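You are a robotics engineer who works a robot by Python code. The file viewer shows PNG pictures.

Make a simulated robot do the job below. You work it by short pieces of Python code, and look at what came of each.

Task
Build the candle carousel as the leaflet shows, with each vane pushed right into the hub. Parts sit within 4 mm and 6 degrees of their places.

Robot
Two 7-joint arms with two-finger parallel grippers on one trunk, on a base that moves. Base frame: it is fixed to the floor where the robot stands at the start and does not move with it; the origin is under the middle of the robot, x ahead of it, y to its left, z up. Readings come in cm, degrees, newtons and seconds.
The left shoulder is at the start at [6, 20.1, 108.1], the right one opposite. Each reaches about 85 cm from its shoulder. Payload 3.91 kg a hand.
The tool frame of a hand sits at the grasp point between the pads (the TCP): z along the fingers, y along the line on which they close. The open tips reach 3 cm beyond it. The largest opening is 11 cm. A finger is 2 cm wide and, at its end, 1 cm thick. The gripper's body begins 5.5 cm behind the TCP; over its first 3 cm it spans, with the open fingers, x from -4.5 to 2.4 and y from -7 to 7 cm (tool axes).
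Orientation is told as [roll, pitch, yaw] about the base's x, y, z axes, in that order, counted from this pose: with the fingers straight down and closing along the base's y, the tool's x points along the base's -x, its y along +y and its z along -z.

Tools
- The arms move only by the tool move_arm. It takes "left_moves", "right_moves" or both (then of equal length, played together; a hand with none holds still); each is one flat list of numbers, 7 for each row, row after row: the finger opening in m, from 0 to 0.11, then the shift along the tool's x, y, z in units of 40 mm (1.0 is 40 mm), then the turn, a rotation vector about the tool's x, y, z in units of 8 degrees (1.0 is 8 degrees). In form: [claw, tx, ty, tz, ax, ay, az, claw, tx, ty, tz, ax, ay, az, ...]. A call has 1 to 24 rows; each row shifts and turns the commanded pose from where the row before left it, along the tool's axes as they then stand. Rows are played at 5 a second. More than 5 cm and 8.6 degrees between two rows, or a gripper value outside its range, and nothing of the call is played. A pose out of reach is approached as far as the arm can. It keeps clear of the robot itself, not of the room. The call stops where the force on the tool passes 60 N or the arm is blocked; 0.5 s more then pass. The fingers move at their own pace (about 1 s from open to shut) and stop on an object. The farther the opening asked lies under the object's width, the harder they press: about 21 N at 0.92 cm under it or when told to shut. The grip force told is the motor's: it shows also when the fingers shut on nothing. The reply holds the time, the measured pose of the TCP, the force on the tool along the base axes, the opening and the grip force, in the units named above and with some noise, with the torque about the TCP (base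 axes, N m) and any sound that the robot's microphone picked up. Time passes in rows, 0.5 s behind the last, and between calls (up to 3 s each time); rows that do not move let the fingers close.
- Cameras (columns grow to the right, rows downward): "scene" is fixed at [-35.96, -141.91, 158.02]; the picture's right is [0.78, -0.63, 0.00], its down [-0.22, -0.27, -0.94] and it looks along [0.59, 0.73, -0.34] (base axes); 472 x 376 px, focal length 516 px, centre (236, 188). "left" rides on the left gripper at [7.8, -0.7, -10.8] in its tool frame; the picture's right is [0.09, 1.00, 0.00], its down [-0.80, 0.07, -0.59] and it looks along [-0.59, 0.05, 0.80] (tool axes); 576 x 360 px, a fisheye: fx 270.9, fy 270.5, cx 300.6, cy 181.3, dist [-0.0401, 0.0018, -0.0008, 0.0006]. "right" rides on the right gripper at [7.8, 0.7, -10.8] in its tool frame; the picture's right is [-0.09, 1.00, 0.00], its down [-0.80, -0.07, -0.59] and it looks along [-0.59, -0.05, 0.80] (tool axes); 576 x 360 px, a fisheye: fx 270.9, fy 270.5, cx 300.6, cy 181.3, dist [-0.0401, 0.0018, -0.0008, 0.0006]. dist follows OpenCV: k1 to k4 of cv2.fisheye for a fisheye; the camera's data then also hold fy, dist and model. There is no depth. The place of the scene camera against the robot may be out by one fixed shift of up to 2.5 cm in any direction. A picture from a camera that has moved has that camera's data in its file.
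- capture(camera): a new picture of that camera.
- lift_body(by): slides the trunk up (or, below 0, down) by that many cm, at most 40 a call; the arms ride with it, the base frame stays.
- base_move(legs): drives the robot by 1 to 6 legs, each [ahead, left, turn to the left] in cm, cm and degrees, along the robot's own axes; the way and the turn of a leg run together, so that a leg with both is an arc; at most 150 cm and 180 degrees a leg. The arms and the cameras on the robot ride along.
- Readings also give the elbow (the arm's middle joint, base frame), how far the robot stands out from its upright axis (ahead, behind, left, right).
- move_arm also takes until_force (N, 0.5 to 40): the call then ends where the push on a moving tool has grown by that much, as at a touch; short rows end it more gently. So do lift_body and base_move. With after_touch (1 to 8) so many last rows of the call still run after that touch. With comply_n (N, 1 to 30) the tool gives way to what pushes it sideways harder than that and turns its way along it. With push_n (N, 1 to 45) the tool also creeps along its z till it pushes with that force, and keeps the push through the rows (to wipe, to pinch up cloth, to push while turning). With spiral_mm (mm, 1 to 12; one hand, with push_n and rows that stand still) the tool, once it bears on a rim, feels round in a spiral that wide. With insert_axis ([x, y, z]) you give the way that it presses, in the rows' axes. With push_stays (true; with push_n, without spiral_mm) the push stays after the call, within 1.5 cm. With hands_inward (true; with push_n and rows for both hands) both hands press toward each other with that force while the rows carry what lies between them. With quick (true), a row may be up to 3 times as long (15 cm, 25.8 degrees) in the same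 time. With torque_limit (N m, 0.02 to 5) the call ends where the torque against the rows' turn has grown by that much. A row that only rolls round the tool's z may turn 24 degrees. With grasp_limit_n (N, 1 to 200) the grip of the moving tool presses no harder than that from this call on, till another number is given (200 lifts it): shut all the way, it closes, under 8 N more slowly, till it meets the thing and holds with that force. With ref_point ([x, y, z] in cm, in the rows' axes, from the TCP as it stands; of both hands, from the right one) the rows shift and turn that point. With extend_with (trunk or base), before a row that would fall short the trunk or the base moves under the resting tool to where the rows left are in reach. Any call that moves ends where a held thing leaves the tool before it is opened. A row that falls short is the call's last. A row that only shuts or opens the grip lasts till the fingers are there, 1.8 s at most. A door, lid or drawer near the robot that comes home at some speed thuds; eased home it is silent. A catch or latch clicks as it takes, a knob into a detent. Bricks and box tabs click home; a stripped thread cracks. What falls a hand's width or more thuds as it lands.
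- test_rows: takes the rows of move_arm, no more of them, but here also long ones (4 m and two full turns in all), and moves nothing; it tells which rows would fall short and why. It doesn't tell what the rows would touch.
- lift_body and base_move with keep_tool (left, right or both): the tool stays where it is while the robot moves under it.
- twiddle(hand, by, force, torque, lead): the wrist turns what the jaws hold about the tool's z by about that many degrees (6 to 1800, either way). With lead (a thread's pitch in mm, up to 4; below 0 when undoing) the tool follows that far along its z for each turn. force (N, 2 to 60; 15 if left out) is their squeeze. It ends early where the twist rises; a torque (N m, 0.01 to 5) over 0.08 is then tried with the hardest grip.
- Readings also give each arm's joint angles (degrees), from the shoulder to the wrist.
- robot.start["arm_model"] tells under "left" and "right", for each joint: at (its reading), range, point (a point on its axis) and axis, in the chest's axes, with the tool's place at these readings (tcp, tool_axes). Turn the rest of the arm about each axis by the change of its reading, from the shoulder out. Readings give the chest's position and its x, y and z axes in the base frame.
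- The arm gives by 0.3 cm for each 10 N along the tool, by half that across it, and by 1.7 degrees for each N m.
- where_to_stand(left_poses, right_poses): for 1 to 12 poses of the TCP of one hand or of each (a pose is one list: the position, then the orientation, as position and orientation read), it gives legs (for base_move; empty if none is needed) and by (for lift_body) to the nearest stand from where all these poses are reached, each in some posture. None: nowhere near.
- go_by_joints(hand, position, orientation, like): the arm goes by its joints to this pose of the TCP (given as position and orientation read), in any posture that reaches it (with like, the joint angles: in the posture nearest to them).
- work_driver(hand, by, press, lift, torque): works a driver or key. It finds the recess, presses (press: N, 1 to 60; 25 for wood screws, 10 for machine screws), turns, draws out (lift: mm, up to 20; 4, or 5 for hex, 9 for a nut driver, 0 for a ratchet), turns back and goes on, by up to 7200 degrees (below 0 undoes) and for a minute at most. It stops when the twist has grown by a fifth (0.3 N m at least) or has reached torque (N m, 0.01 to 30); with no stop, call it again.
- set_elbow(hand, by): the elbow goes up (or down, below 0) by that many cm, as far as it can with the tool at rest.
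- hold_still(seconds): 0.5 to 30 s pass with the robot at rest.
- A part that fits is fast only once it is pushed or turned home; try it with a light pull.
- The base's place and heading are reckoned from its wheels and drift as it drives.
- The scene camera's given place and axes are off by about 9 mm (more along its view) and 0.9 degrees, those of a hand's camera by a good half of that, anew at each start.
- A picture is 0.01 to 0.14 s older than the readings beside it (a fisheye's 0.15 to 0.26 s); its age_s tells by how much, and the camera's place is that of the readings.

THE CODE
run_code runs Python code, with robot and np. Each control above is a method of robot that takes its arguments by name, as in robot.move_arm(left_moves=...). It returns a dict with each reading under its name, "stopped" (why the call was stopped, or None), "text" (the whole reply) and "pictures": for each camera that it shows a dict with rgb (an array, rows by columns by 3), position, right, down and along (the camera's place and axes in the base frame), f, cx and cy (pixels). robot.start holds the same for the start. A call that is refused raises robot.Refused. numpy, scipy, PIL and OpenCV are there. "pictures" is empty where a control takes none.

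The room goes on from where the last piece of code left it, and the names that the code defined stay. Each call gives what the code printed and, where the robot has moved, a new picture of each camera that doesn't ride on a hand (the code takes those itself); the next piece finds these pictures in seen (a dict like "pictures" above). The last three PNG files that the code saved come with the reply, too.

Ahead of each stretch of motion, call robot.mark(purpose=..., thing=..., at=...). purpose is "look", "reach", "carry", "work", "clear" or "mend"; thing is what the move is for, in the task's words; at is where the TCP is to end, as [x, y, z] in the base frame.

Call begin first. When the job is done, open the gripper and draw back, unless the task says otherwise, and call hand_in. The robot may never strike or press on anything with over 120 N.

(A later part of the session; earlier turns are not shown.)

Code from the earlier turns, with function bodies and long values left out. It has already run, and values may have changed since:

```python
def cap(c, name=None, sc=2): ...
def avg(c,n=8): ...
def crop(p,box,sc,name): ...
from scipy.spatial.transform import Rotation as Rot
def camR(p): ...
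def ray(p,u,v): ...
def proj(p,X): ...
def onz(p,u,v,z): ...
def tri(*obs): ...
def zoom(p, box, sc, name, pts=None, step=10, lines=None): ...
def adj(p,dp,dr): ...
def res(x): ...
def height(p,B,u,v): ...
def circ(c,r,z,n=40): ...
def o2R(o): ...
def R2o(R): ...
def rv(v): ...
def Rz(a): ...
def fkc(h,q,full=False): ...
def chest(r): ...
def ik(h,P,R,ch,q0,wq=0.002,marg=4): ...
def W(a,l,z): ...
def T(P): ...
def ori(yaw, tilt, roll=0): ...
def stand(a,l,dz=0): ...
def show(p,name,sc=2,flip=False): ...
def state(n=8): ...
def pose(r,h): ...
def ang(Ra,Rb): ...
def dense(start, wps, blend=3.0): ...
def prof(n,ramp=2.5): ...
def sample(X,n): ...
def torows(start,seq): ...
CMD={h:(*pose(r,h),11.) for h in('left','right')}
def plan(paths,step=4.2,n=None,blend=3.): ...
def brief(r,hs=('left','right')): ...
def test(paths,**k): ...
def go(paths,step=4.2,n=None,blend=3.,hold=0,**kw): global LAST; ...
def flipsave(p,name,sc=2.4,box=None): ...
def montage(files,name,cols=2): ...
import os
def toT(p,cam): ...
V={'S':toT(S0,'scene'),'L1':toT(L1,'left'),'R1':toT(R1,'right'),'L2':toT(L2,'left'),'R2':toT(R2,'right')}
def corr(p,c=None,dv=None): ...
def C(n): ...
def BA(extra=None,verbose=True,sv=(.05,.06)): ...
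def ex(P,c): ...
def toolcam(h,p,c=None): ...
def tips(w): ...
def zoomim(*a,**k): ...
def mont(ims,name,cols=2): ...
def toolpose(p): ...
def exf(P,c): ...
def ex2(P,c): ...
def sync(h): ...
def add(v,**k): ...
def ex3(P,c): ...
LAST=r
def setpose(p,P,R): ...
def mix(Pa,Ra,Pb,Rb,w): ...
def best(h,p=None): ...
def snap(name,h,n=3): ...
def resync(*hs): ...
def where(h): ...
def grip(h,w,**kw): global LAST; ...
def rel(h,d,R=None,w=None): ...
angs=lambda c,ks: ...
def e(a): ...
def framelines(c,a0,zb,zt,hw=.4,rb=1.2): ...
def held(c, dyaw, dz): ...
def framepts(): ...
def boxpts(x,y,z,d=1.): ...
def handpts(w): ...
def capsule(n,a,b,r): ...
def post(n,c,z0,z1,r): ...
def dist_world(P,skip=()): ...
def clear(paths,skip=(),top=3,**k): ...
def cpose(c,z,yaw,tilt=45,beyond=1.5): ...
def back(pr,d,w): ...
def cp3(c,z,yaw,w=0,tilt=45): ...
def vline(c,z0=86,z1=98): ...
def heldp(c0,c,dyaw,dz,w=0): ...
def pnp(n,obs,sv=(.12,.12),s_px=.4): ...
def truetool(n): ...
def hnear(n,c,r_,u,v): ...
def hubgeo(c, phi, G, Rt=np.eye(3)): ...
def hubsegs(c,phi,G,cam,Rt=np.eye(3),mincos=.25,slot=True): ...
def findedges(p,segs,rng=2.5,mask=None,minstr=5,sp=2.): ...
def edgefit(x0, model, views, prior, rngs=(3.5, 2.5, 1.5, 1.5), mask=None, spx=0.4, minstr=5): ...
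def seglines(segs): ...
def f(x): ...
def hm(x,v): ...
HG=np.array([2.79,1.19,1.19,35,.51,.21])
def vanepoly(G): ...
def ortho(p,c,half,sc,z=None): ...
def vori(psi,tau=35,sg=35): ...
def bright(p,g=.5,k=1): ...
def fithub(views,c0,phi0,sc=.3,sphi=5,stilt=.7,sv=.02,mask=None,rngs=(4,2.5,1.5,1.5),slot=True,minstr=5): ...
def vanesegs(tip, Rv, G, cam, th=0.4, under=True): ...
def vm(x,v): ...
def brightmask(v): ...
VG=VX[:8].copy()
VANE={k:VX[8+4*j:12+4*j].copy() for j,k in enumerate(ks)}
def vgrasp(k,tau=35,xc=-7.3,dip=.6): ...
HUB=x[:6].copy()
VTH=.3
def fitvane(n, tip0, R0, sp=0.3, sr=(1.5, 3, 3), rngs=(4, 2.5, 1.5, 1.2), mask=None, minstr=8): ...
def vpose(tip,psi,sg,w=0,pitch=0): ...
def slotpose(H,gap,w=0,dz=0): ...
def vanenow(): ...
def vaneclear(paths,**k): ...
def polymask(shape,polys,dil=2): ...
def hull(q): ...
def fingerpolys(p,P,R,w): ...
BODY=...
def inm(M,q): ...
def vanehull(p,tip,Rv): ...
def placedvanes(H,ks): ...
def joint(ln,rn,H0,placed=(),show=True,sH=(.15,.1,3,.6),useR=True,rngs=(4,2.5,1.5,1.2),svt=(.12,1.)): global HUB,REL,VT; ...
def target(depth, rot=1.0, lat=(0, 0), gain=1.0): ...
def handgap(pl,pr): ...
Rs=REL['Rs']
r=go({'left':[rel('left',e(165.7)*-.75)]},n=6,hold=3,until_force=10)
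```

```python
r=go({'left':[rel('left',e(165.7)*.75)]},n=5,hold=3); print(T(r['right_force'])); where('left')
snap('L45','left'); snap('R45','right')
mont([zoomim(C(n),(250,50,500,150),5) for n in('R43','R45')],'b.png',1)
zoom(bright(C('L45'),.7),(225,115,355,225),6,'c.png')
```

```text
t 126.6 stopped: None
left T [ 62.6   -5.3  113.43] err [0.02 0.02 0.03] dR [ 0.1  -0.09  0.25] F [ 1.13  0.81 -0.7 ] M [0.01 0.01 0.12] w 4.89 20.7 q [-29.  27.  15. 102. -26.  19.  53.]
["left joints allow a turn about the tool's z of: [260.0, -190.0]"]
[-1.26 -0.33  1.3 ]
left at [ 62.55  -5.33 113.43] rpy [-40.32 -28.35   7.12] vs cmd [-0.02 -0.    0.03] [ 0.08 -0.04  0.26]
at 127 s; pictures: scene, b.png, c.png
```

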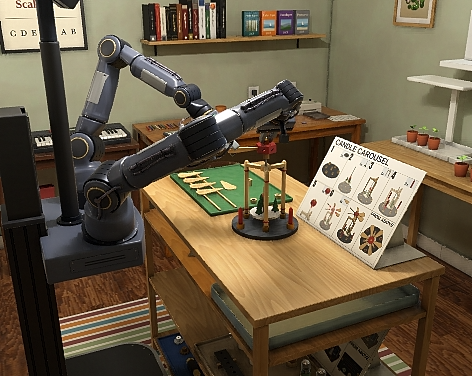

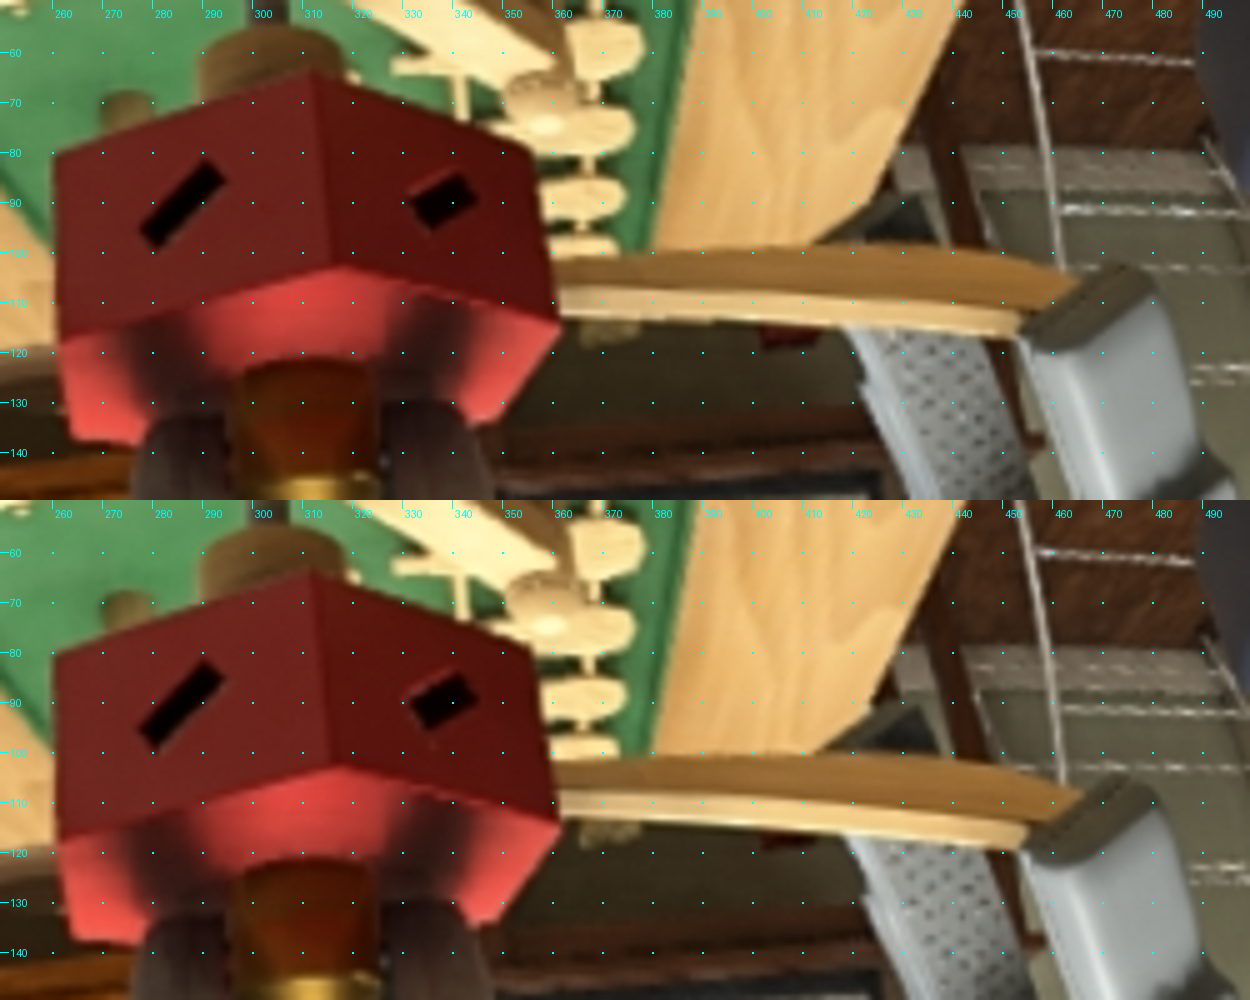

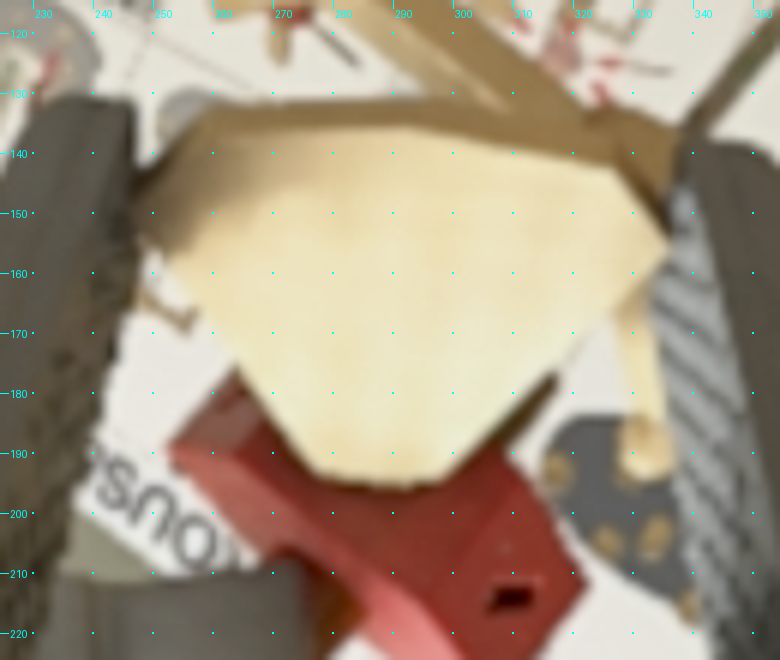

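```python
r=go({'left':[rel('left',e(165.7)*.3+e(75.7)*.12+[0,0,-.08])]},n=2,hold=3); print(T(r['right_force'])); where('left')
snap('L46','left'); snap('R46','right')
mont([zoomim(C(n),(250,50,500,150),5) for n in('R45','R46')],'b.png',1)
zoom(bright(C('L46'),.7),(225,115,355,225),6,'c.png')
```

```text
t 127.7 stopped: None
left T [ 62.39  -5.21 113.29] err [ 0.07 -0.08 -0.03] dR [0. 0. 0.] F [-0.91 -1.27  0.1 ] M [-0.03  0.01 -0.03] w 4.89 21.2 q [-28.  27.  15. 103. -26.  19.  53.]
["left joints allow a turn about the tool's z of: [260.0, -190.0]"]
[-0.45  0.92  1.2 ]
left at [ 62.32  -5.18 113.34] rpy [-40.37 -28.32   6.91] vs cmd [ 0.01 -0.05  0.02] [ 0.03 -0.02  0.02]
at 128 s; pictures: scene, b.png, c.png
```

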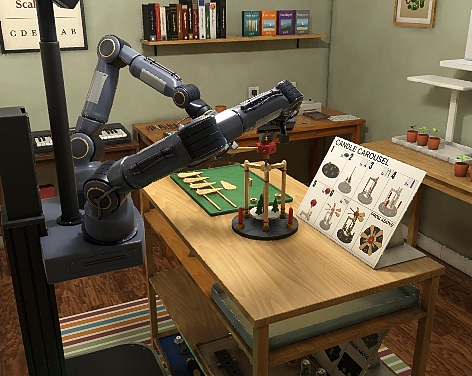

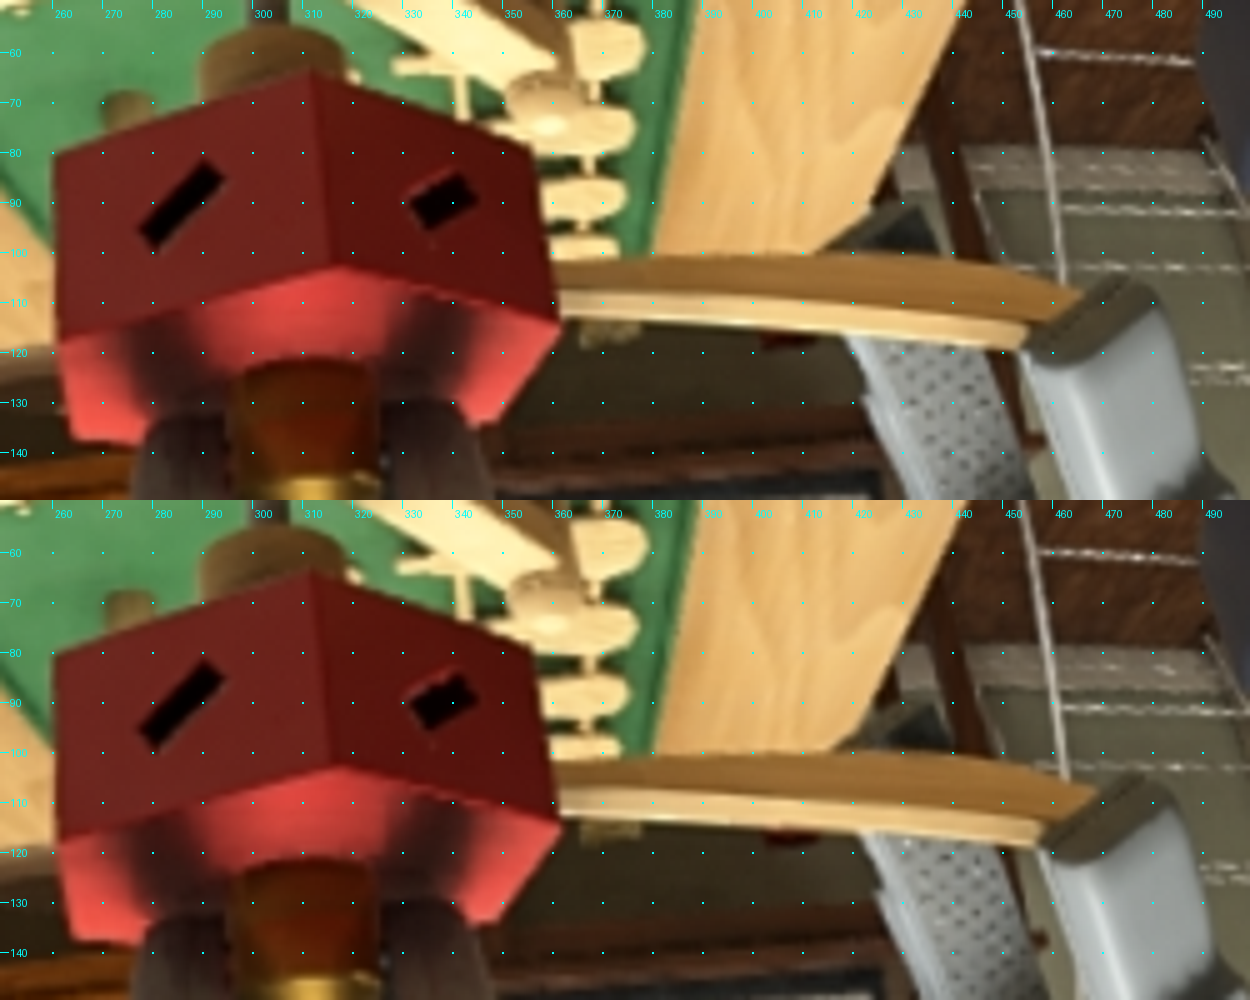

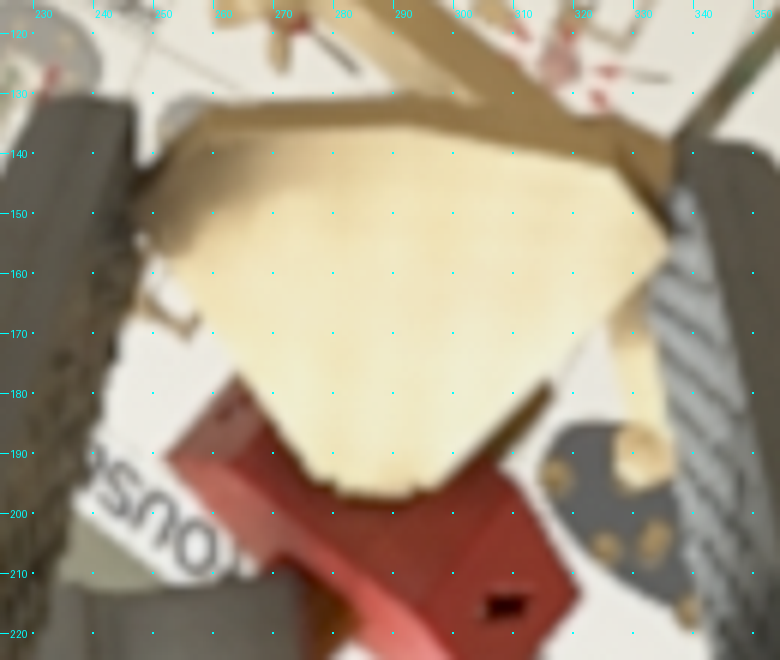

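```python
r=go({'left':[rel('left',e(165.7)*-.6+e(75.7)*-.04)]},n=4,hold=1,until_force=3); where('left')
robot.mark(purpose="clear",thing="first vane",at=list(back(CMD['left'],5,6.2)[0]))
r=go({'left':[rel('left',[0,0,0],w=6.2)]},n=1,hold=1)
snap('L47','left'); snap('R47','right')
mont([zoomim(C(n),(250,50,500,150),5) for n in('R42','R47')],'b.png',1)
zoom(bright(C('L47'),.7),(225,115,355,225),6,'c.png')
resync('left','right'); Hn=np.array([73.2,-9.02,111.98])
def knobpose(al,w,c=None,dz=0): c=Hn if c is None else c; return (W(c[0],c[1],c[2]+1.19+.27+2.98+dz),ori(al-180,0),w)
gv=vgrasp(2); mid=(CMD['right'][0]*.5+knobpose(255,3)[0]*.5+[0,0,.5],ori(79,22),3.0)
pa={'left':[back(CMD['left'],4.5,6.2),(W(58,10,111),vori(-8,35,20),6),(gv[0]+W(-1.5,-1,7),gv[1],5.8),(*gv,5.8)],'right':[mid,knobpose(255,3.0)]}
CMD['right']=(*CMD['right'][:2],3.0); clear(pa,blend=2.5,top=4); test(pa); CMD['right']=(*CMD['right'][:2],0)
for ph in(135,145,165):
    print(ph,[round(handgap(slotpose(np.r_[Hn,ph],-1.4,5.8),knobpose(al,1.7)),1) for al in(210,225,240,270,285,300,330,345)])
```

```text
t 129.2 stopped: stopped in row 5 (left hand): the force on the tool changed by as much as was asked; the commanded pose now lies on the row's line, as far along as the tool got
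left T [ 62.64  -5.32 113.41] err [-0.24  0.    0.09] dR [ 0.1  -0.09 -0.15] F [-2.16 -0.05 -0.6 ] M [ 0.04  0.05 -0.08] w 4.89 20.7 q [-28.  28.  16. 102. -26.  19.  52.]
["left joints allow a turn about the tool's z of: [260.0, -190.0]", "stopped in row 5 (left hand): the force on the tool changed by as much as was asked; the commanded pose now lies on the row's line, as far along as the tool got"]
left at [ 62.59  -5.24 113.39] rpy [-40.31 -28.38   6.71] vs cmd [-0.06  0.08 -0.02] [-0.01  0.02  0.  ]
t 130.4 stopped: None
left T [ 62.69  -5.29 113.46] err [0.04 0.03 0.05] dR [0.08 0.11 0.05] F [ 0.46 -0.19 -0.1 ] M [-0.01  0.01  0.01] w 6.27 0.1 q [-28.  28.  16. 102. -25.  20.  52.]
["left joints allow a turn about the tool's z of: [260.0, -190.0]"]
left [((-0.9, 13), ('finger', 'floor')), ((4.9, 0), ('finger', 'legsL')), ((5.7, 0), ('finger', 'armsL')), ((5.8, 13), ('body', 'floor'))]
right [((0.5, 0), ('finger', 'hub')), ((2.6, 13), ('finger', 'rod')), ((7.2, 13), ('finger', 'armsF')), ((7.2, 13), ('finger', 'armsL'))]
hand-hand 5.6 rows 14
14 every row is in reach
135 [np.float64(1.9), np.float64(2.2), np.float64(1.3), np.float64(1.9), np.float64(3.4), np.float64(4.4), np.float64(3.5), np.float64(1.9)]
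145 [np.float64(1.9), np.float64(2.1), np.float64(1.9), np.float64(1.0), np.float64(2.4), np.float64(3.8), np.float64(4.4), np.float64(2.9)]
165 [np.float64(2.6), np.float64(1.9), np.float64(1.9), np.float64(1.3), np.float64(0.9), np.float64(1.9), np.float64(4.4), np.float64(4.7)]
at 130 s; pictures: scene, b.png, c.png
```

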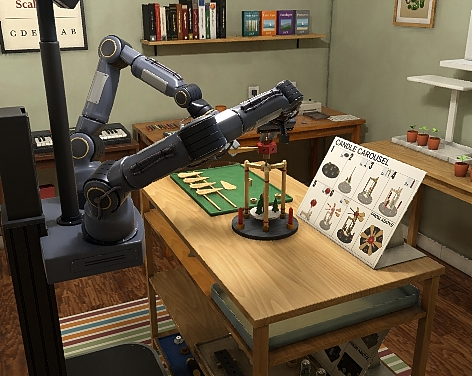

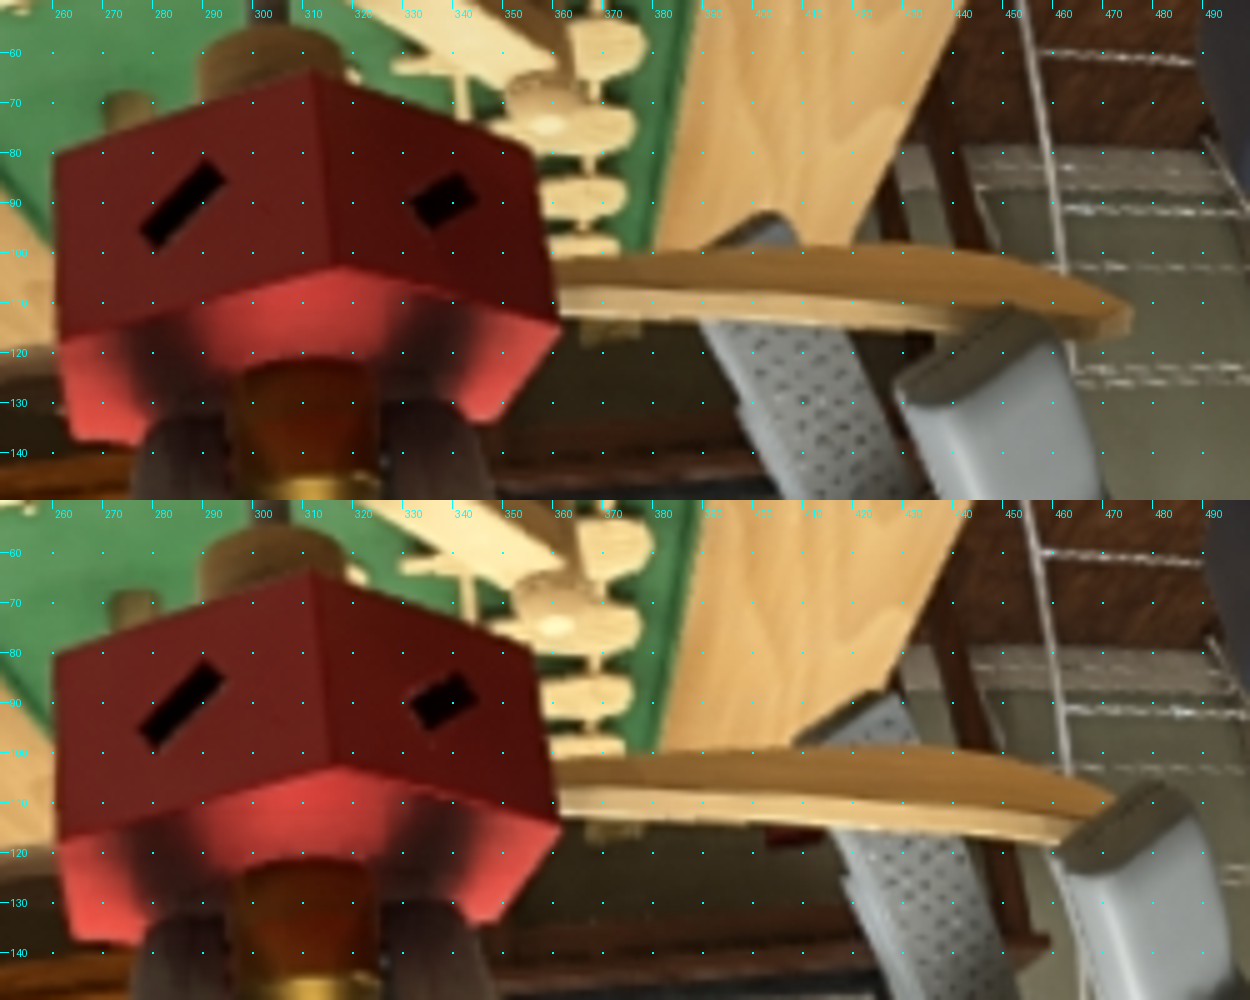

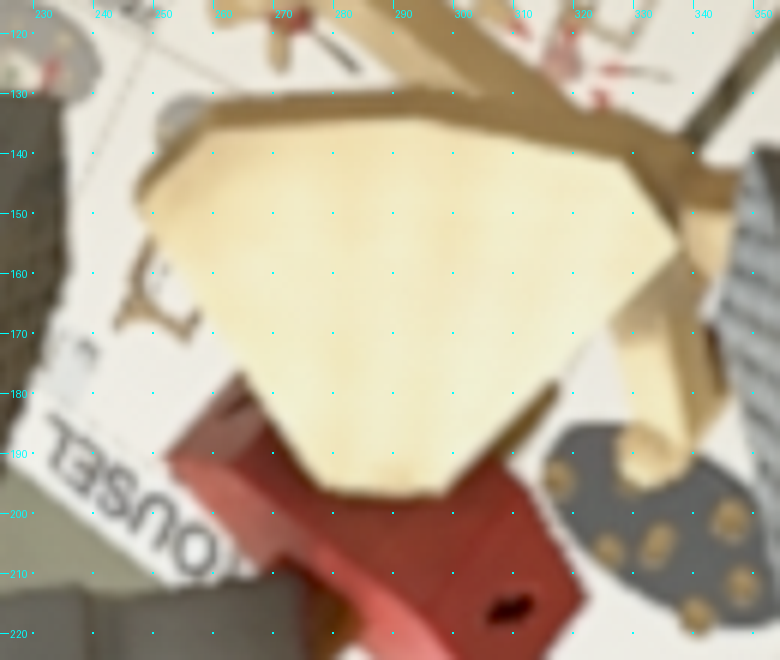

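```python
r=grip('right',3.0); resync('right')
gv=vgrasp(2,45,-7.6); mid=(CMD['right'][0]*.5+knobpose(250,3)[0]*.5+[0,0,.5],ori(77,22),3.0)
pa={'left':[back(CMD['left'],4.5,6.2),(W(57,10,110),vori(-8,40,20),6),(gv[0]+W(-1.5,-1,7),gv[1],5.8),(*gv,5.8)],'right':[mid,knobpose(250,3.0)]}
clear(pa,blend=2.5,top=4); test(pa)
robot.mark(purpose="reach",thing="second vane",at=list(gv[0]))
r=go(pa,blend=2.5,step=3.8); where('left'); where('right'); snap('L48','left'); snap('R48','right')
tip,Rv=fitvane('L48',VANE[2][:3]+[0,0,.05],Rz(VANE[2][3])); P,R=best('left'); print('vane in tool',R.T@(tip-Rv[:,0]*8-P))
p=C('L48'); zoom(p,(180,60,410,200),5,'a.png',lines=seglines(vanesegs(tip,Rv,VG,p['position'],VTH)))
p=C('R48'); zoom(p,(180,0,520,225),4,'b.png',lines=seglines(hubsegs(Hn,165.7,HG,p['position'])))
```

```text
t 131.6 stopped: None
right T [ 73.2  -10.58 116.35] err [-0.02 -0.07  0.13] dR [0.03 0.07 0.09] F [ 0.15 -0.58  0.3 ] M [-0.03  0.    0.01] w 2.99 0.0 q [ 40.  46.  73.  68. -23.  78. -62.]
["right joints allow a turn about the tool's z of: [260.0, -130.0]"]
left [((-0.9, 13), ('finger', 'floor')), ((4.1, 13), ('body', 'floor')), ((5.0, 0), ('finger', 'legsL')), ((5.7, 0), ('finger', 'armsL'))]
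right [((0.6, 13), ('finger', 'hub')), ((2.6, 13), ('finger', 'rod')), ((7.2, 13), ('finger', 'armsF')), ((7.2, 13), ('finger', 'armsL'))]
hand-hand 5.5 rows 14
14 every row is in reach
t 135.2 stopped: None
left T [63.52 24.57 88.8 ] err [-0.1  -0.03 -0.21] dR [-0.14 -0.1  -0.09] F [0.14 0.24 1.2 ] M [ 0.06 -0.04 -0.07] w 5.85 0.1 q [   2.   42.    5.  132. -155.   45.  146.]
right T [ 73.21  -9.04 116.32] err [ 0.01 -0.02 -0.1 ] dR [ 0.12 -0.26 -0.2 ] F [ 0.2  -0.36  0.  ] M [-0.01  0.05 -0.02] w 2.99 0.0 q [  7.  43.  48.  57. -48. 101. -40.]
["left joints allow a turn about the tool's z of: [330.0, -120.0]", "right joints allow a turn about the tool's z of: [220.0, -140.0]"]
left at [63.4  24.55 88.86] rpy [ -0.19 -45.07   0.76] vs cmd [-0.22 -0.06 -0.15] [-0.13 -0.07 -0.02]
right at [ 73.24  -9.08 116.29] rpy [-0.2  -0.19 69.76] vs cmd [ 0.04 -0.06 -0.13] [ 0.11 -0.25 -0.24]
vane [72.67 24.84 87.05] rpy [ 0.   -0.17  0.82] +- [0.05 0.01 0.01 0.14 0.12 0.26] {'L48': 104} 11.8
vane in tool [0.4  0.16 2.19]
at 135 s; pictures: scene, a.png, b.png
```

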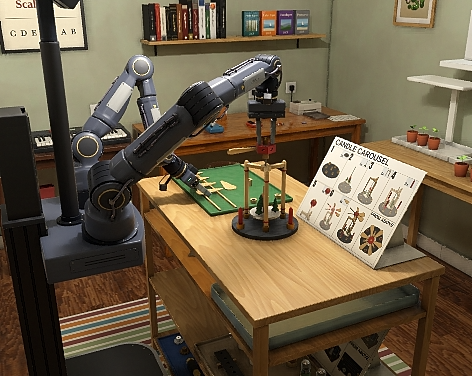

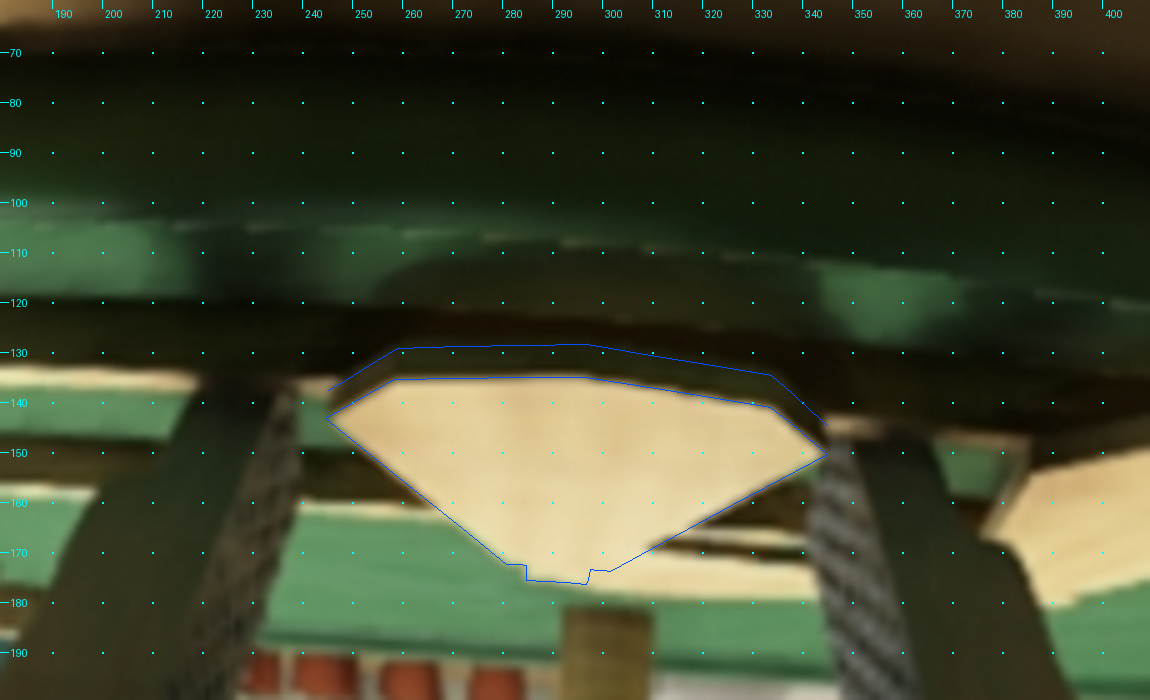

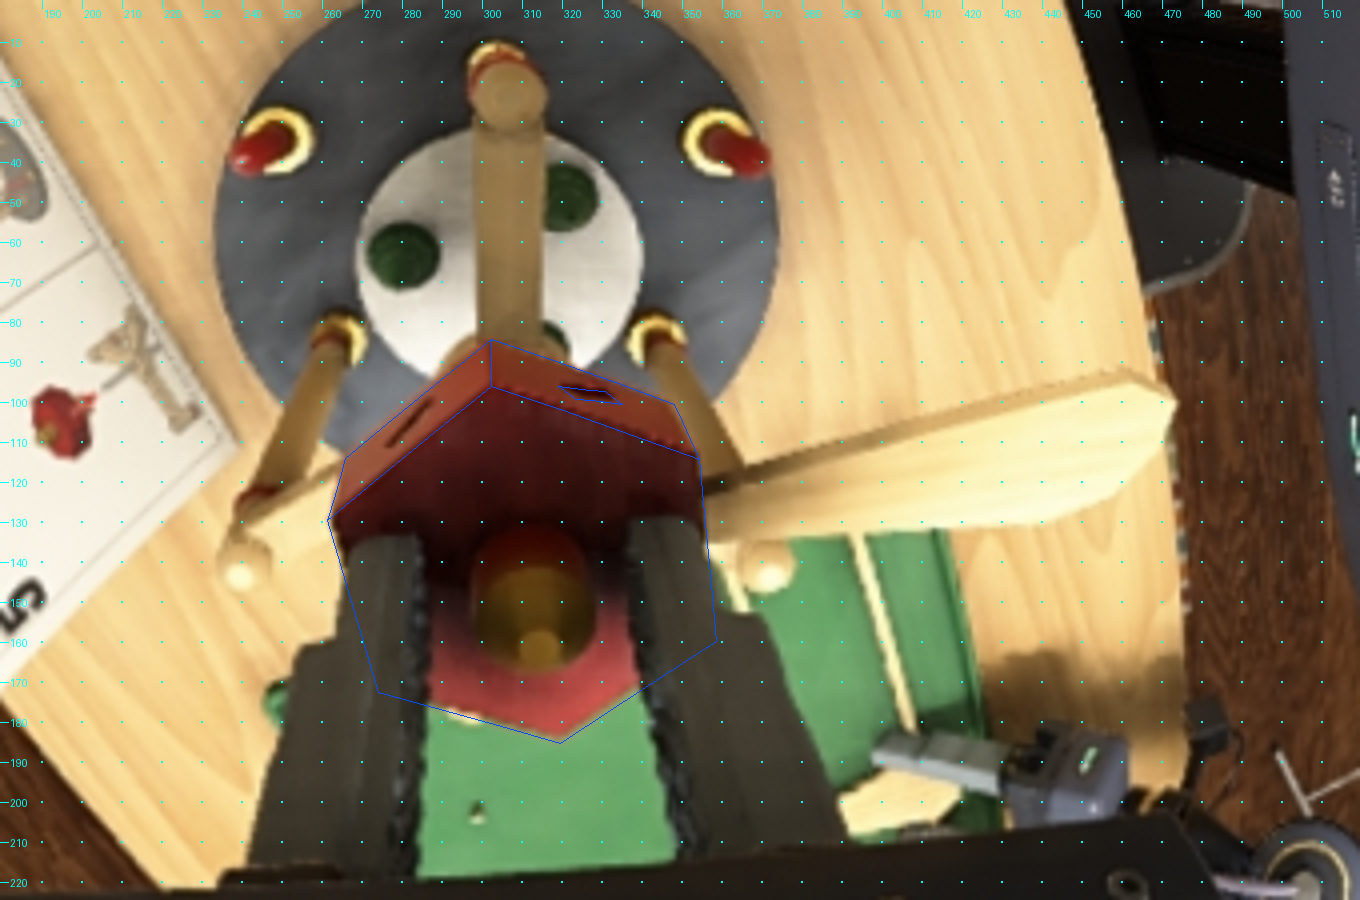

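```python
def grip2(wl,wr):
    global LAST
    r=robot.move_arm(left_moves=[wl/100,0,0,0,0,0,0],right_moves=[wr/100,0,0,0,0,0,0]); LAST=r
    CMD['left']=(*CMD['left'][:2],wl);CMD['right']=(*CMD['right'][:2],wr); brief(r); return r
def rmask(n,extra=()):
    p=C(n); M=polymask(p['rgb'].shape,[BODY['right']]+fingerpolys(p,*toolpose(V[n]),LAST['right_grip_width'])+list(extra),1.5); return {n:lambda q,X,key:inm(M,q)}
r=grip2(0,0); Pk,Rk=where('left'); snap('L49','left'); snap('R49','right')
tip,Rv=fitvane('L49',tip,Rv); VT=(Rk.T@(tip-Pk),Rk.T@Rv)
x,m=fithub(['R49'],Hn,165.7,mask=rmask('R49')); P,R=best('right'); print('hub in right tool',R.T@(x[:3]-P)); Hn=x[:3].copy(); ph=x[3]
resync('left','right'); AZ=145.
def turn(d): 
    c=W(*Hn); return (c+Rz(d)@(CMD['right'][0]-c),Rz(d)@CMD['right'][1],CMD['right'][2])
H=np.r_[Hn,AZ,0,0]; t0,_=vanenow(); tr=turn(AZ+60-ph)
pa={'left':[vpose(t0+[0,0,4],.6,0),vpose([70,17,104],-12,15),vpose([67,2,112.8],-30,31),slotpose(H,4),slotpose(H,1.2)],'right':[tr]}
clear(pa,blend=2);vaneclear(pa,blend=2); test(pa); print(handgap(slotpose(H,-1.4,5.8),(*tr[:2],1.7)))
```

```text
t 137.2 stopped: None
left T [63.37 24.6  88.84] err [-0.25 -0.01 -0.17] dR [-0.07 -0.1  -0.12] F [ 0.73 -0.43  4.1 ] M [ 0.06 -0.04 -0.02] w 4.65 19.0 q [   2.   42.    5.  132. -155.   44.  146.]
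right T [ 73.21  -9.14 116.34] err [ 0.01 -0.12 -0.08] dR [-0.32  0.01 -0.3 ] F [ 0.03 -0.1   0.8 ] M [ 0.05 -0.03  0.01] w 1.74 21.0 q [  7.  43.  48.  56. -48. 102. -40.]
["left joints allow a turn about the tool's z of: [330.0, -120.0]", "right joints allow a turn about the tool's z of: [230.0, -140.0]"]
left at [63.32 24.51 88.89] rpy [ -0.07 -45.14   0.62] vs cmd [-0.3  -0.1  -0.12] [-0.05 -0.14 -0.08]
vane [72.22 24.46 87.09] rpy [ 1.36 -0.26 -0.42] +- [0.07 0.01 0.02 0.21 0.11 0.23] {'L49': 100} 21.2
hub [ 73.22  -9.04 111.88 165.69   0.78  -1.13] +- [0.02 0.02 0.03 0.2  0.2  0.3 ] {'R49': 139} 14.4
hub in right tool [-0.03 -0.02  4.51]
left [((0.2, 0), ('finger', 'floor')), ((5.2, 0), ('body', 'floor')), ((5.4, 12), ('finger', 'legsL'))]
right [((0.3, 12), ('finger', 'hub')), ((2.3, 12), ('finger', 'rod')), ((7.1, 0), ('finger', 'armsF'))]
hand-hand 6.3 rows 13
vane [((1.1, 0), 'floor'), ((1.3, 12), 'hub'), ((3.9, 12), 'rod'), ((4.2, 12), 'legsL')]
13 every row is in reach
4.065193675000706
at 137 s; pictures: scene
```

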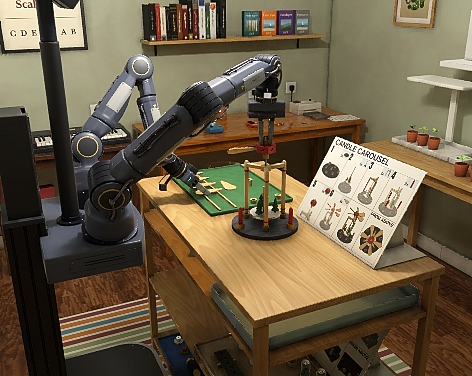

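```python
robot.mark(purpose="carry",thing="second vane",at=list(slotpose(H,-1.4)[0]))
r=go(pa,blend=2,step=3.8); where('left'); where('right'); snap('L50','left'); snap('R50','right')
tip,Rv=vanenow(); print(tip); PL=[1]
def both(ln,rn,H,placed,name='b.png'):
    tip,Rv=vanenow(); ims=[]
    for n,b,sc in((ln,(215,95,375,235),5),(rn,(210,60,470,225),4.2)):
        p=C(n); sg=vanesegs(tip,Rv,VG,p['position'],VTH)+hubsegs(H[:3],H[3],HG,p['position'])
        ims.append(zoomim(p,b,sc,lines=seglines(sg)))
    mont(ims,name)
both('L50','R50',H,PL)
```

```text
t 141.1 stopped: None
left T [ 63.91  -1.07 113.28] err [ 0.63 -0.31 -0.09] dR [0.01 0.5  0.22] F [0.31 0.39 0.1 ] M [ 0.02 -0.03  0.01] w 4.61 18.7 q [ -59.   29.  -39.  105. -110.  -36.  132.]
right T [ 73.23  -9.1  116.34] err [ 0.02 -0.04 -0.05] dR [ 0.22 -0.01  0.23] F [-0.67 -0.59  2.  ] M [-0.04  0.01 -0.01] w 1.74 20.9 q [  9.  45.  54.  57. -52. 103. -78.]
["left joints allow a turn about the tool's z of: [340.0, -40.0]", "right joints allow a turn about the tool's z of: [260.0, -100.0]"]
left at [ 63.8   -0.98 113.33] rpy [-45.83 -33.65  -3.6 ] vs cmd [ 0.52 -0.21 -0.04] [-0.02  0.45  0.2 ]
right at [ 73.24  -9.04 116.38] rpy [ -0.24   0.09 109.28] vs cmd [ 0.03  0.02 -0.01] [ 0.24 -0.05  0.21]
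[ 70.48  -6.94 111.8 ]
at 141 s; pictures: scene
```

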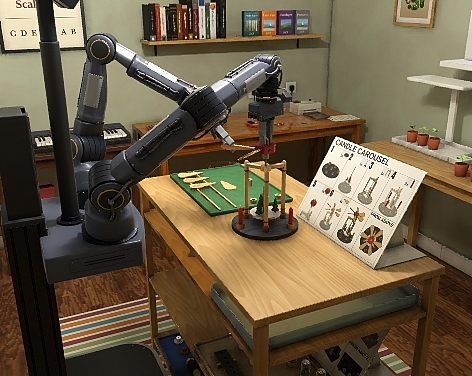

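```python
both('L50','R50',H,PL,'c.png'); print(os.getcwd(),os.path.getmtime('b.png'),os.path.getmtime('c.png'))
```

```text
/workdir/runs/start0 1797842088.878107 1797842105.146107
at 141 s; pictures: none, as the robot has not moved
```

View /workdir/runs/start0/c.png

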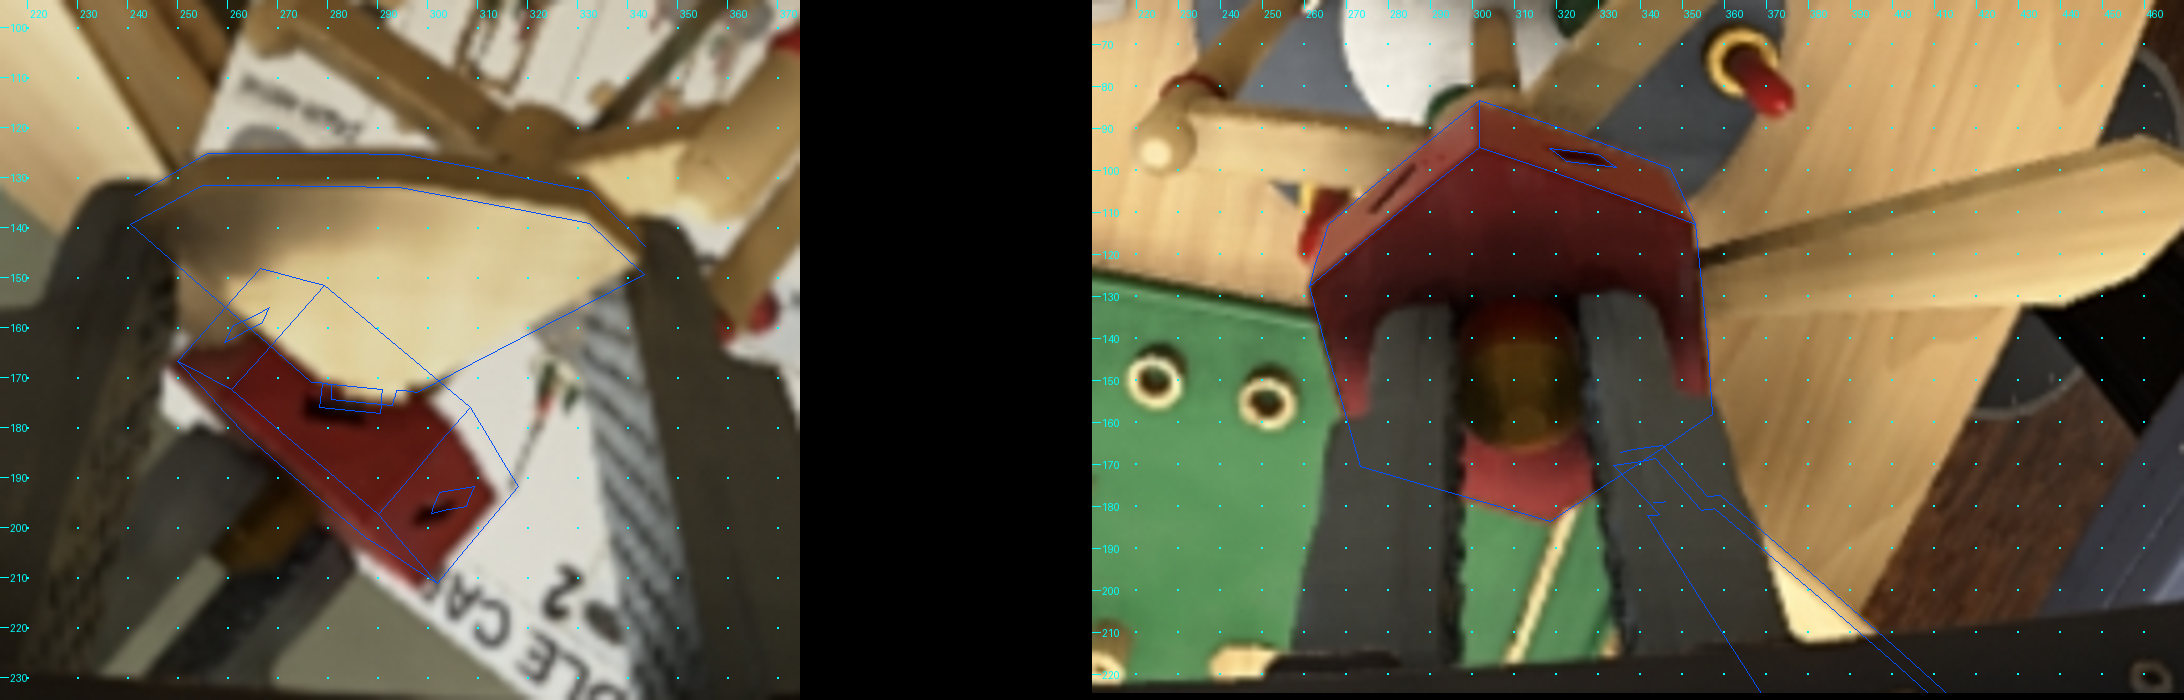

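```python
def joint(ln,rn,H0,placed=(),show=True,sH=(.15,.1,2,.6),useR=True,rngs=(5,3,1.5,1.2),svt=(.1,.8),dL0=None):
    global VT,HUB,REL
    H0=np.r_[H0,0,0][:6]; Pl_,Rl=toolpose(V[ln]); vs=[ln]+([rn] if useR else []); piv=np.array([-7.8,0,0]); t0,Rv0=VT
    def parts(x):
        H=x[:6]; dR=rv(x[9:12]); tt=t0+Rv0@(x[6:9]+piv-dR@piv); Rt_=Rv0@dR
        return H,tt,Rt_,Pl_+x[12:15],rv(x[15:18])@Rl
    def m(x,v):
        H,tt,Rt_,Pl2,Rl2=parts(x)
        p=corr(setpose(V[ln],Pl2,Rl2)) if v==ln else corr(V[rn],None,x[18:24])
        return p,[(('h',)+k,a,b) for k,a,b in hubsegs(H[:3],H[3],HG,p['position'],rv([H[4],H[5],0]))]+[(('v',)+k,a,b) for k,a,b in vanesegs(Pl2+Rl2@tt,Rl2@Rt_,VG,p['position'],VTH)]
    x0=np.r_[H0,np.zeros(18)]; sig=np.r_[sH[0],sH[0],sH[1],sH[2],sH[3],sH[3],[svt[0]]*3,[svt[1]]*3,[.2]*3,[.15]*3,[.05]*6]
    x=x0.copy()
    if dL0 is not None: x[12:15]=dL0
    for rr in(rngs[:2],rngs[2:]):
        H,tt,Rt_,Pl2,Rl2=parts(x); masks={}
        for v in vs:
            p,_=m(x,v); h=V[v]['cam']; sh=p['rgb'].shape
            own=[BODY[h]]+fingerpolys(p,*toolpose(V[rn]),LAST['right_grip_width'])
            fl=fingerpolys(p,Pl2,Rl2,LAST['left_grip_width']); pv=[]
            for (tp_,Rp_) in placedvanes(H,placed):
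                if np.dot(p['position']-H[:3],-Rp_[:,0])>1: pv+=vanehull(p,tp_,Rp_)[1:]
            Mh=polymask(sh,own+fl+pv+vanehull(p,Pl2+Rl2@tt,Rl2@Rt_),1.5)
            Mv=polymask(sh,own+fl+pv+[hull(proj(p,np.vstack(hubgeo(H[:3],H[3],HG)[:2])))] if h=='right' else [BODY[h]],1.5)
            tipw,Rw=Pl2+Rl2@tt,Rl2@Rt_
            def mk(q,X,key,Mh=Mh,Mv=Mv,h=h,H=H,tipw=tipw,Rw=Rw):
                if key[0]=='h': return inm(Mh,q) or (key[1]=='slot' and key[2] in [k%6 for k in placed])
                if (X-H[:3])@e(H[3])<HG[0]+.1: return True
                return inm(Mv,q) or (h=='left' and -8.6<(Rw.T@(X-tipw))[0]<-6.3)
            masks[v]=mk
        x,sd,nn,cst=edgefit(x,m,vs,lambda y:(y-x0)/sig,rngs=rr,mask=masks,minstr=5)
    H,tt,Rt_,Pl2,Rl2=parts(x); VT=(tt,Rt_); HUB=H.copy(); tip,Rv=Pl2+Rl2@tt,Rl2@Rt_
    sc,n_,u_,v_,_=hubgeo(H[:3],H[3],HG,rv([H[4],H[5],0]))[2][0]; Rs=np.array([-n_,-u_,v_]).T
    d=Rs.T@(tip-sc); dr=np.degrees(Rot.from_matrix(Rs.T@Rv).as_rotvec()); REL=dict(d=d,dr=dr,Rs=Rs,tip=tip,Rv=Rv,sc=sc,P=Pl2,R=Rl2,dL=x[12:15])
    print('hub',H,'| tip in slot frame (in, left, up)',d.round(3),'roll/pitch/yaw',dr,'| dVT',x[6:12],'dL',x[12:18],nn,round(cst,1))
    if show:
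        p,sg=m(x,ln); q=proj(p,sc); ims=[zoomim(bright(p,.7),(q[0]-45,q[1]-32,q[0]+45,q[1]+42),9,lines=seglines(sg))]
        if useR: p,sg=m(x,rn); ims.append(zoomim(bright(p,.7),(240,65,420,225),4.2,lines=seglines(sg)))
        mont(ims,'a.png')
    return d,dr
joint('L50','R50',H,PL,dL0=e(55)*.25)
```

```text
hub [ 73.26  -9.04 111.92 145.05   1.66  -0.07] | tip in slot frame (in, left, up) [-0.82  0.56 -0.33] roll/pitch/yaw [-2.68 -0.32  0.41] | dVT [ 0.    0.02 -0.06 -1.02  0.24  0.6 ] dL [-0.04  0.19 -0.27 -0.   -0.05  0.05] {'L50': 202, 'R50': 161} 54.6
at 141 s; pictures: a.png
```

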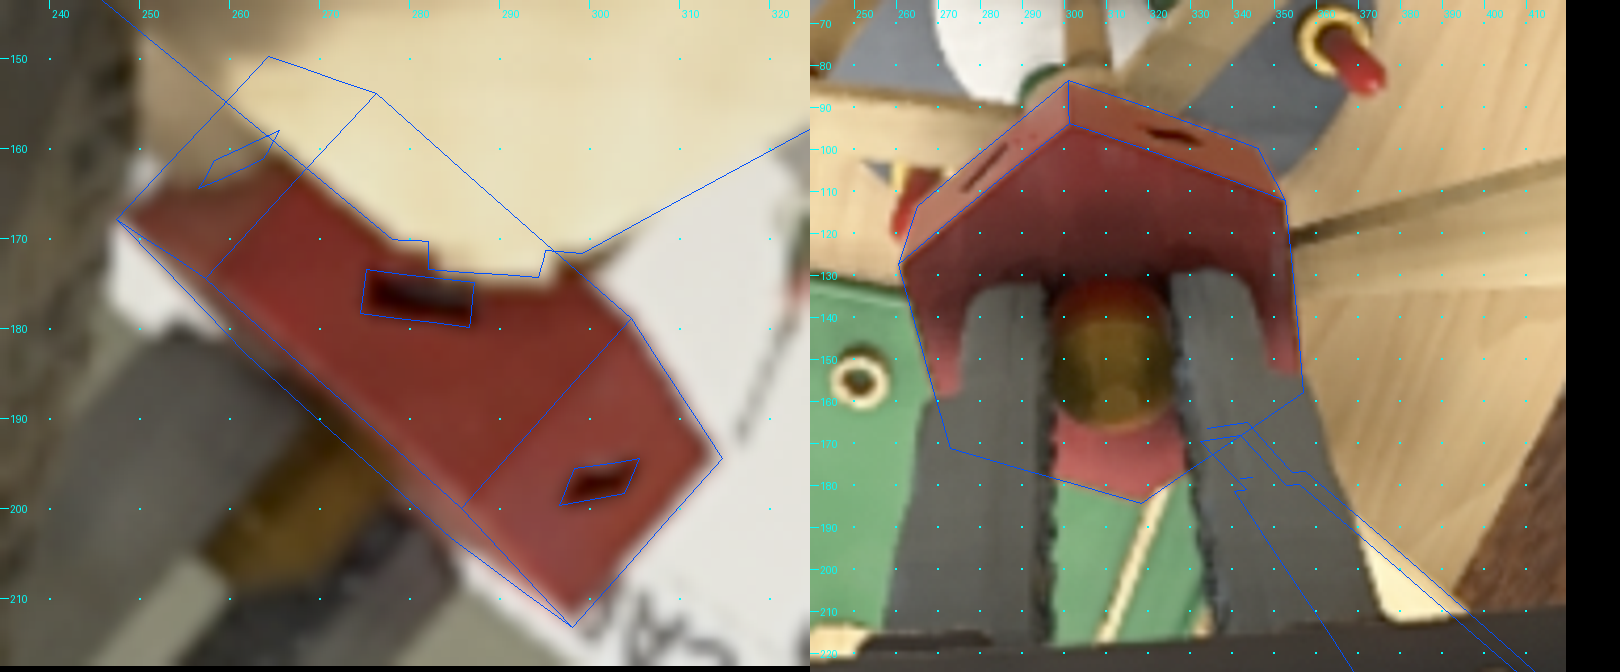

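```python
p=corr(setpose(V['L50'],REL['P'],REL['R'])); sg=vanesegs(REL['tip'],REL['Rv'],VG,p['position'],VTH)
zoom(p,(232,115,352,190),12,'a.png',lines=seglines(sg))
M=findedges(p,sg,2.5); D={k:(a,b) for k,a,b in sg}
import collections; o=collections.defaultdict(list)
for k,t,q,nn,g_ in M: o[k].append(round(float((q-proj(p,D[k][0]+(D[k][1]-D[k][0])*t))@nn),1))
for k in o: print(k,o[k])
```

```text
('t', 0) [0.3, 0.3, 0.4, 0.4, 0.2]
('t', 1) [1.2]
('t', 2) [0.1]
('t', 3) [0.0, 0.1, -0.1, -0.2, 1.8, 1.5, 0.7, -0.3, -0.4, -0.4, -0.5, -0.7, -0.7, -0.6, -0.4, -0.4, -0.5, -0.5, -0.6, -0.8, -0.7, -0.8, -0.8, -0.8]
('t', 4) [-0.1, -0.3, -0.6, -0.6, -0.6, -0.7]
('b', 4) [0.3, 0.2, 0.2, 0.2]
('t', 5) [-0.2, -0.0, 0.2, 0.0, -0.2, -0.1, 0.1, 0.0, -0.3, -0.3, -0.0, -0.0, -0.3, -0.3, -0.1, -0.1, -0.4, -0.6]
('b', 5) [0.8, 0.7, 0.6, 0.7, 1.7, 2.3, 1.0, 0.6, 0.9, 0.8, 0.7, 0.2, 0.2, 0.4, 0.3]
('t', 6) [-0.4, -0.4, -0.4, -0.4, -0.3, -0.3, -0.4, -0.5, -0.5, -0.5, -0.3, -0.2, 0.2, 0.4, 0.2, 0.3, 0.3, 0.4]
('b', 6) [0.1, 0.1, 0.1, 0.1, -0.2, 0.0, -0.1, -0.1, 0.1, 0.8, 0.2, 0.1, 0.0, 0.0, 0.1, 0.2, 0.0, -0.1]
('t', 7) [-1.6, -1.3, -1.7, -1.8]
('b', 7) [-0.6, 2.2, -0.4, -0.1, 0.1, 1.6]
('t', 8) [-2.0, -0.4, 0.8, -0.5, -0.3, -0.6, -0.1, 0.1, -0.1, 0.1, 0.0, 0.0, -0.0, -0.1, 0.0, -0.0, -0.2, -0.2, -0.2, -0.2]
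('t', 9) [0.6]
('t', 10) [-1.1]
at 141 s; pictures: a.png
```

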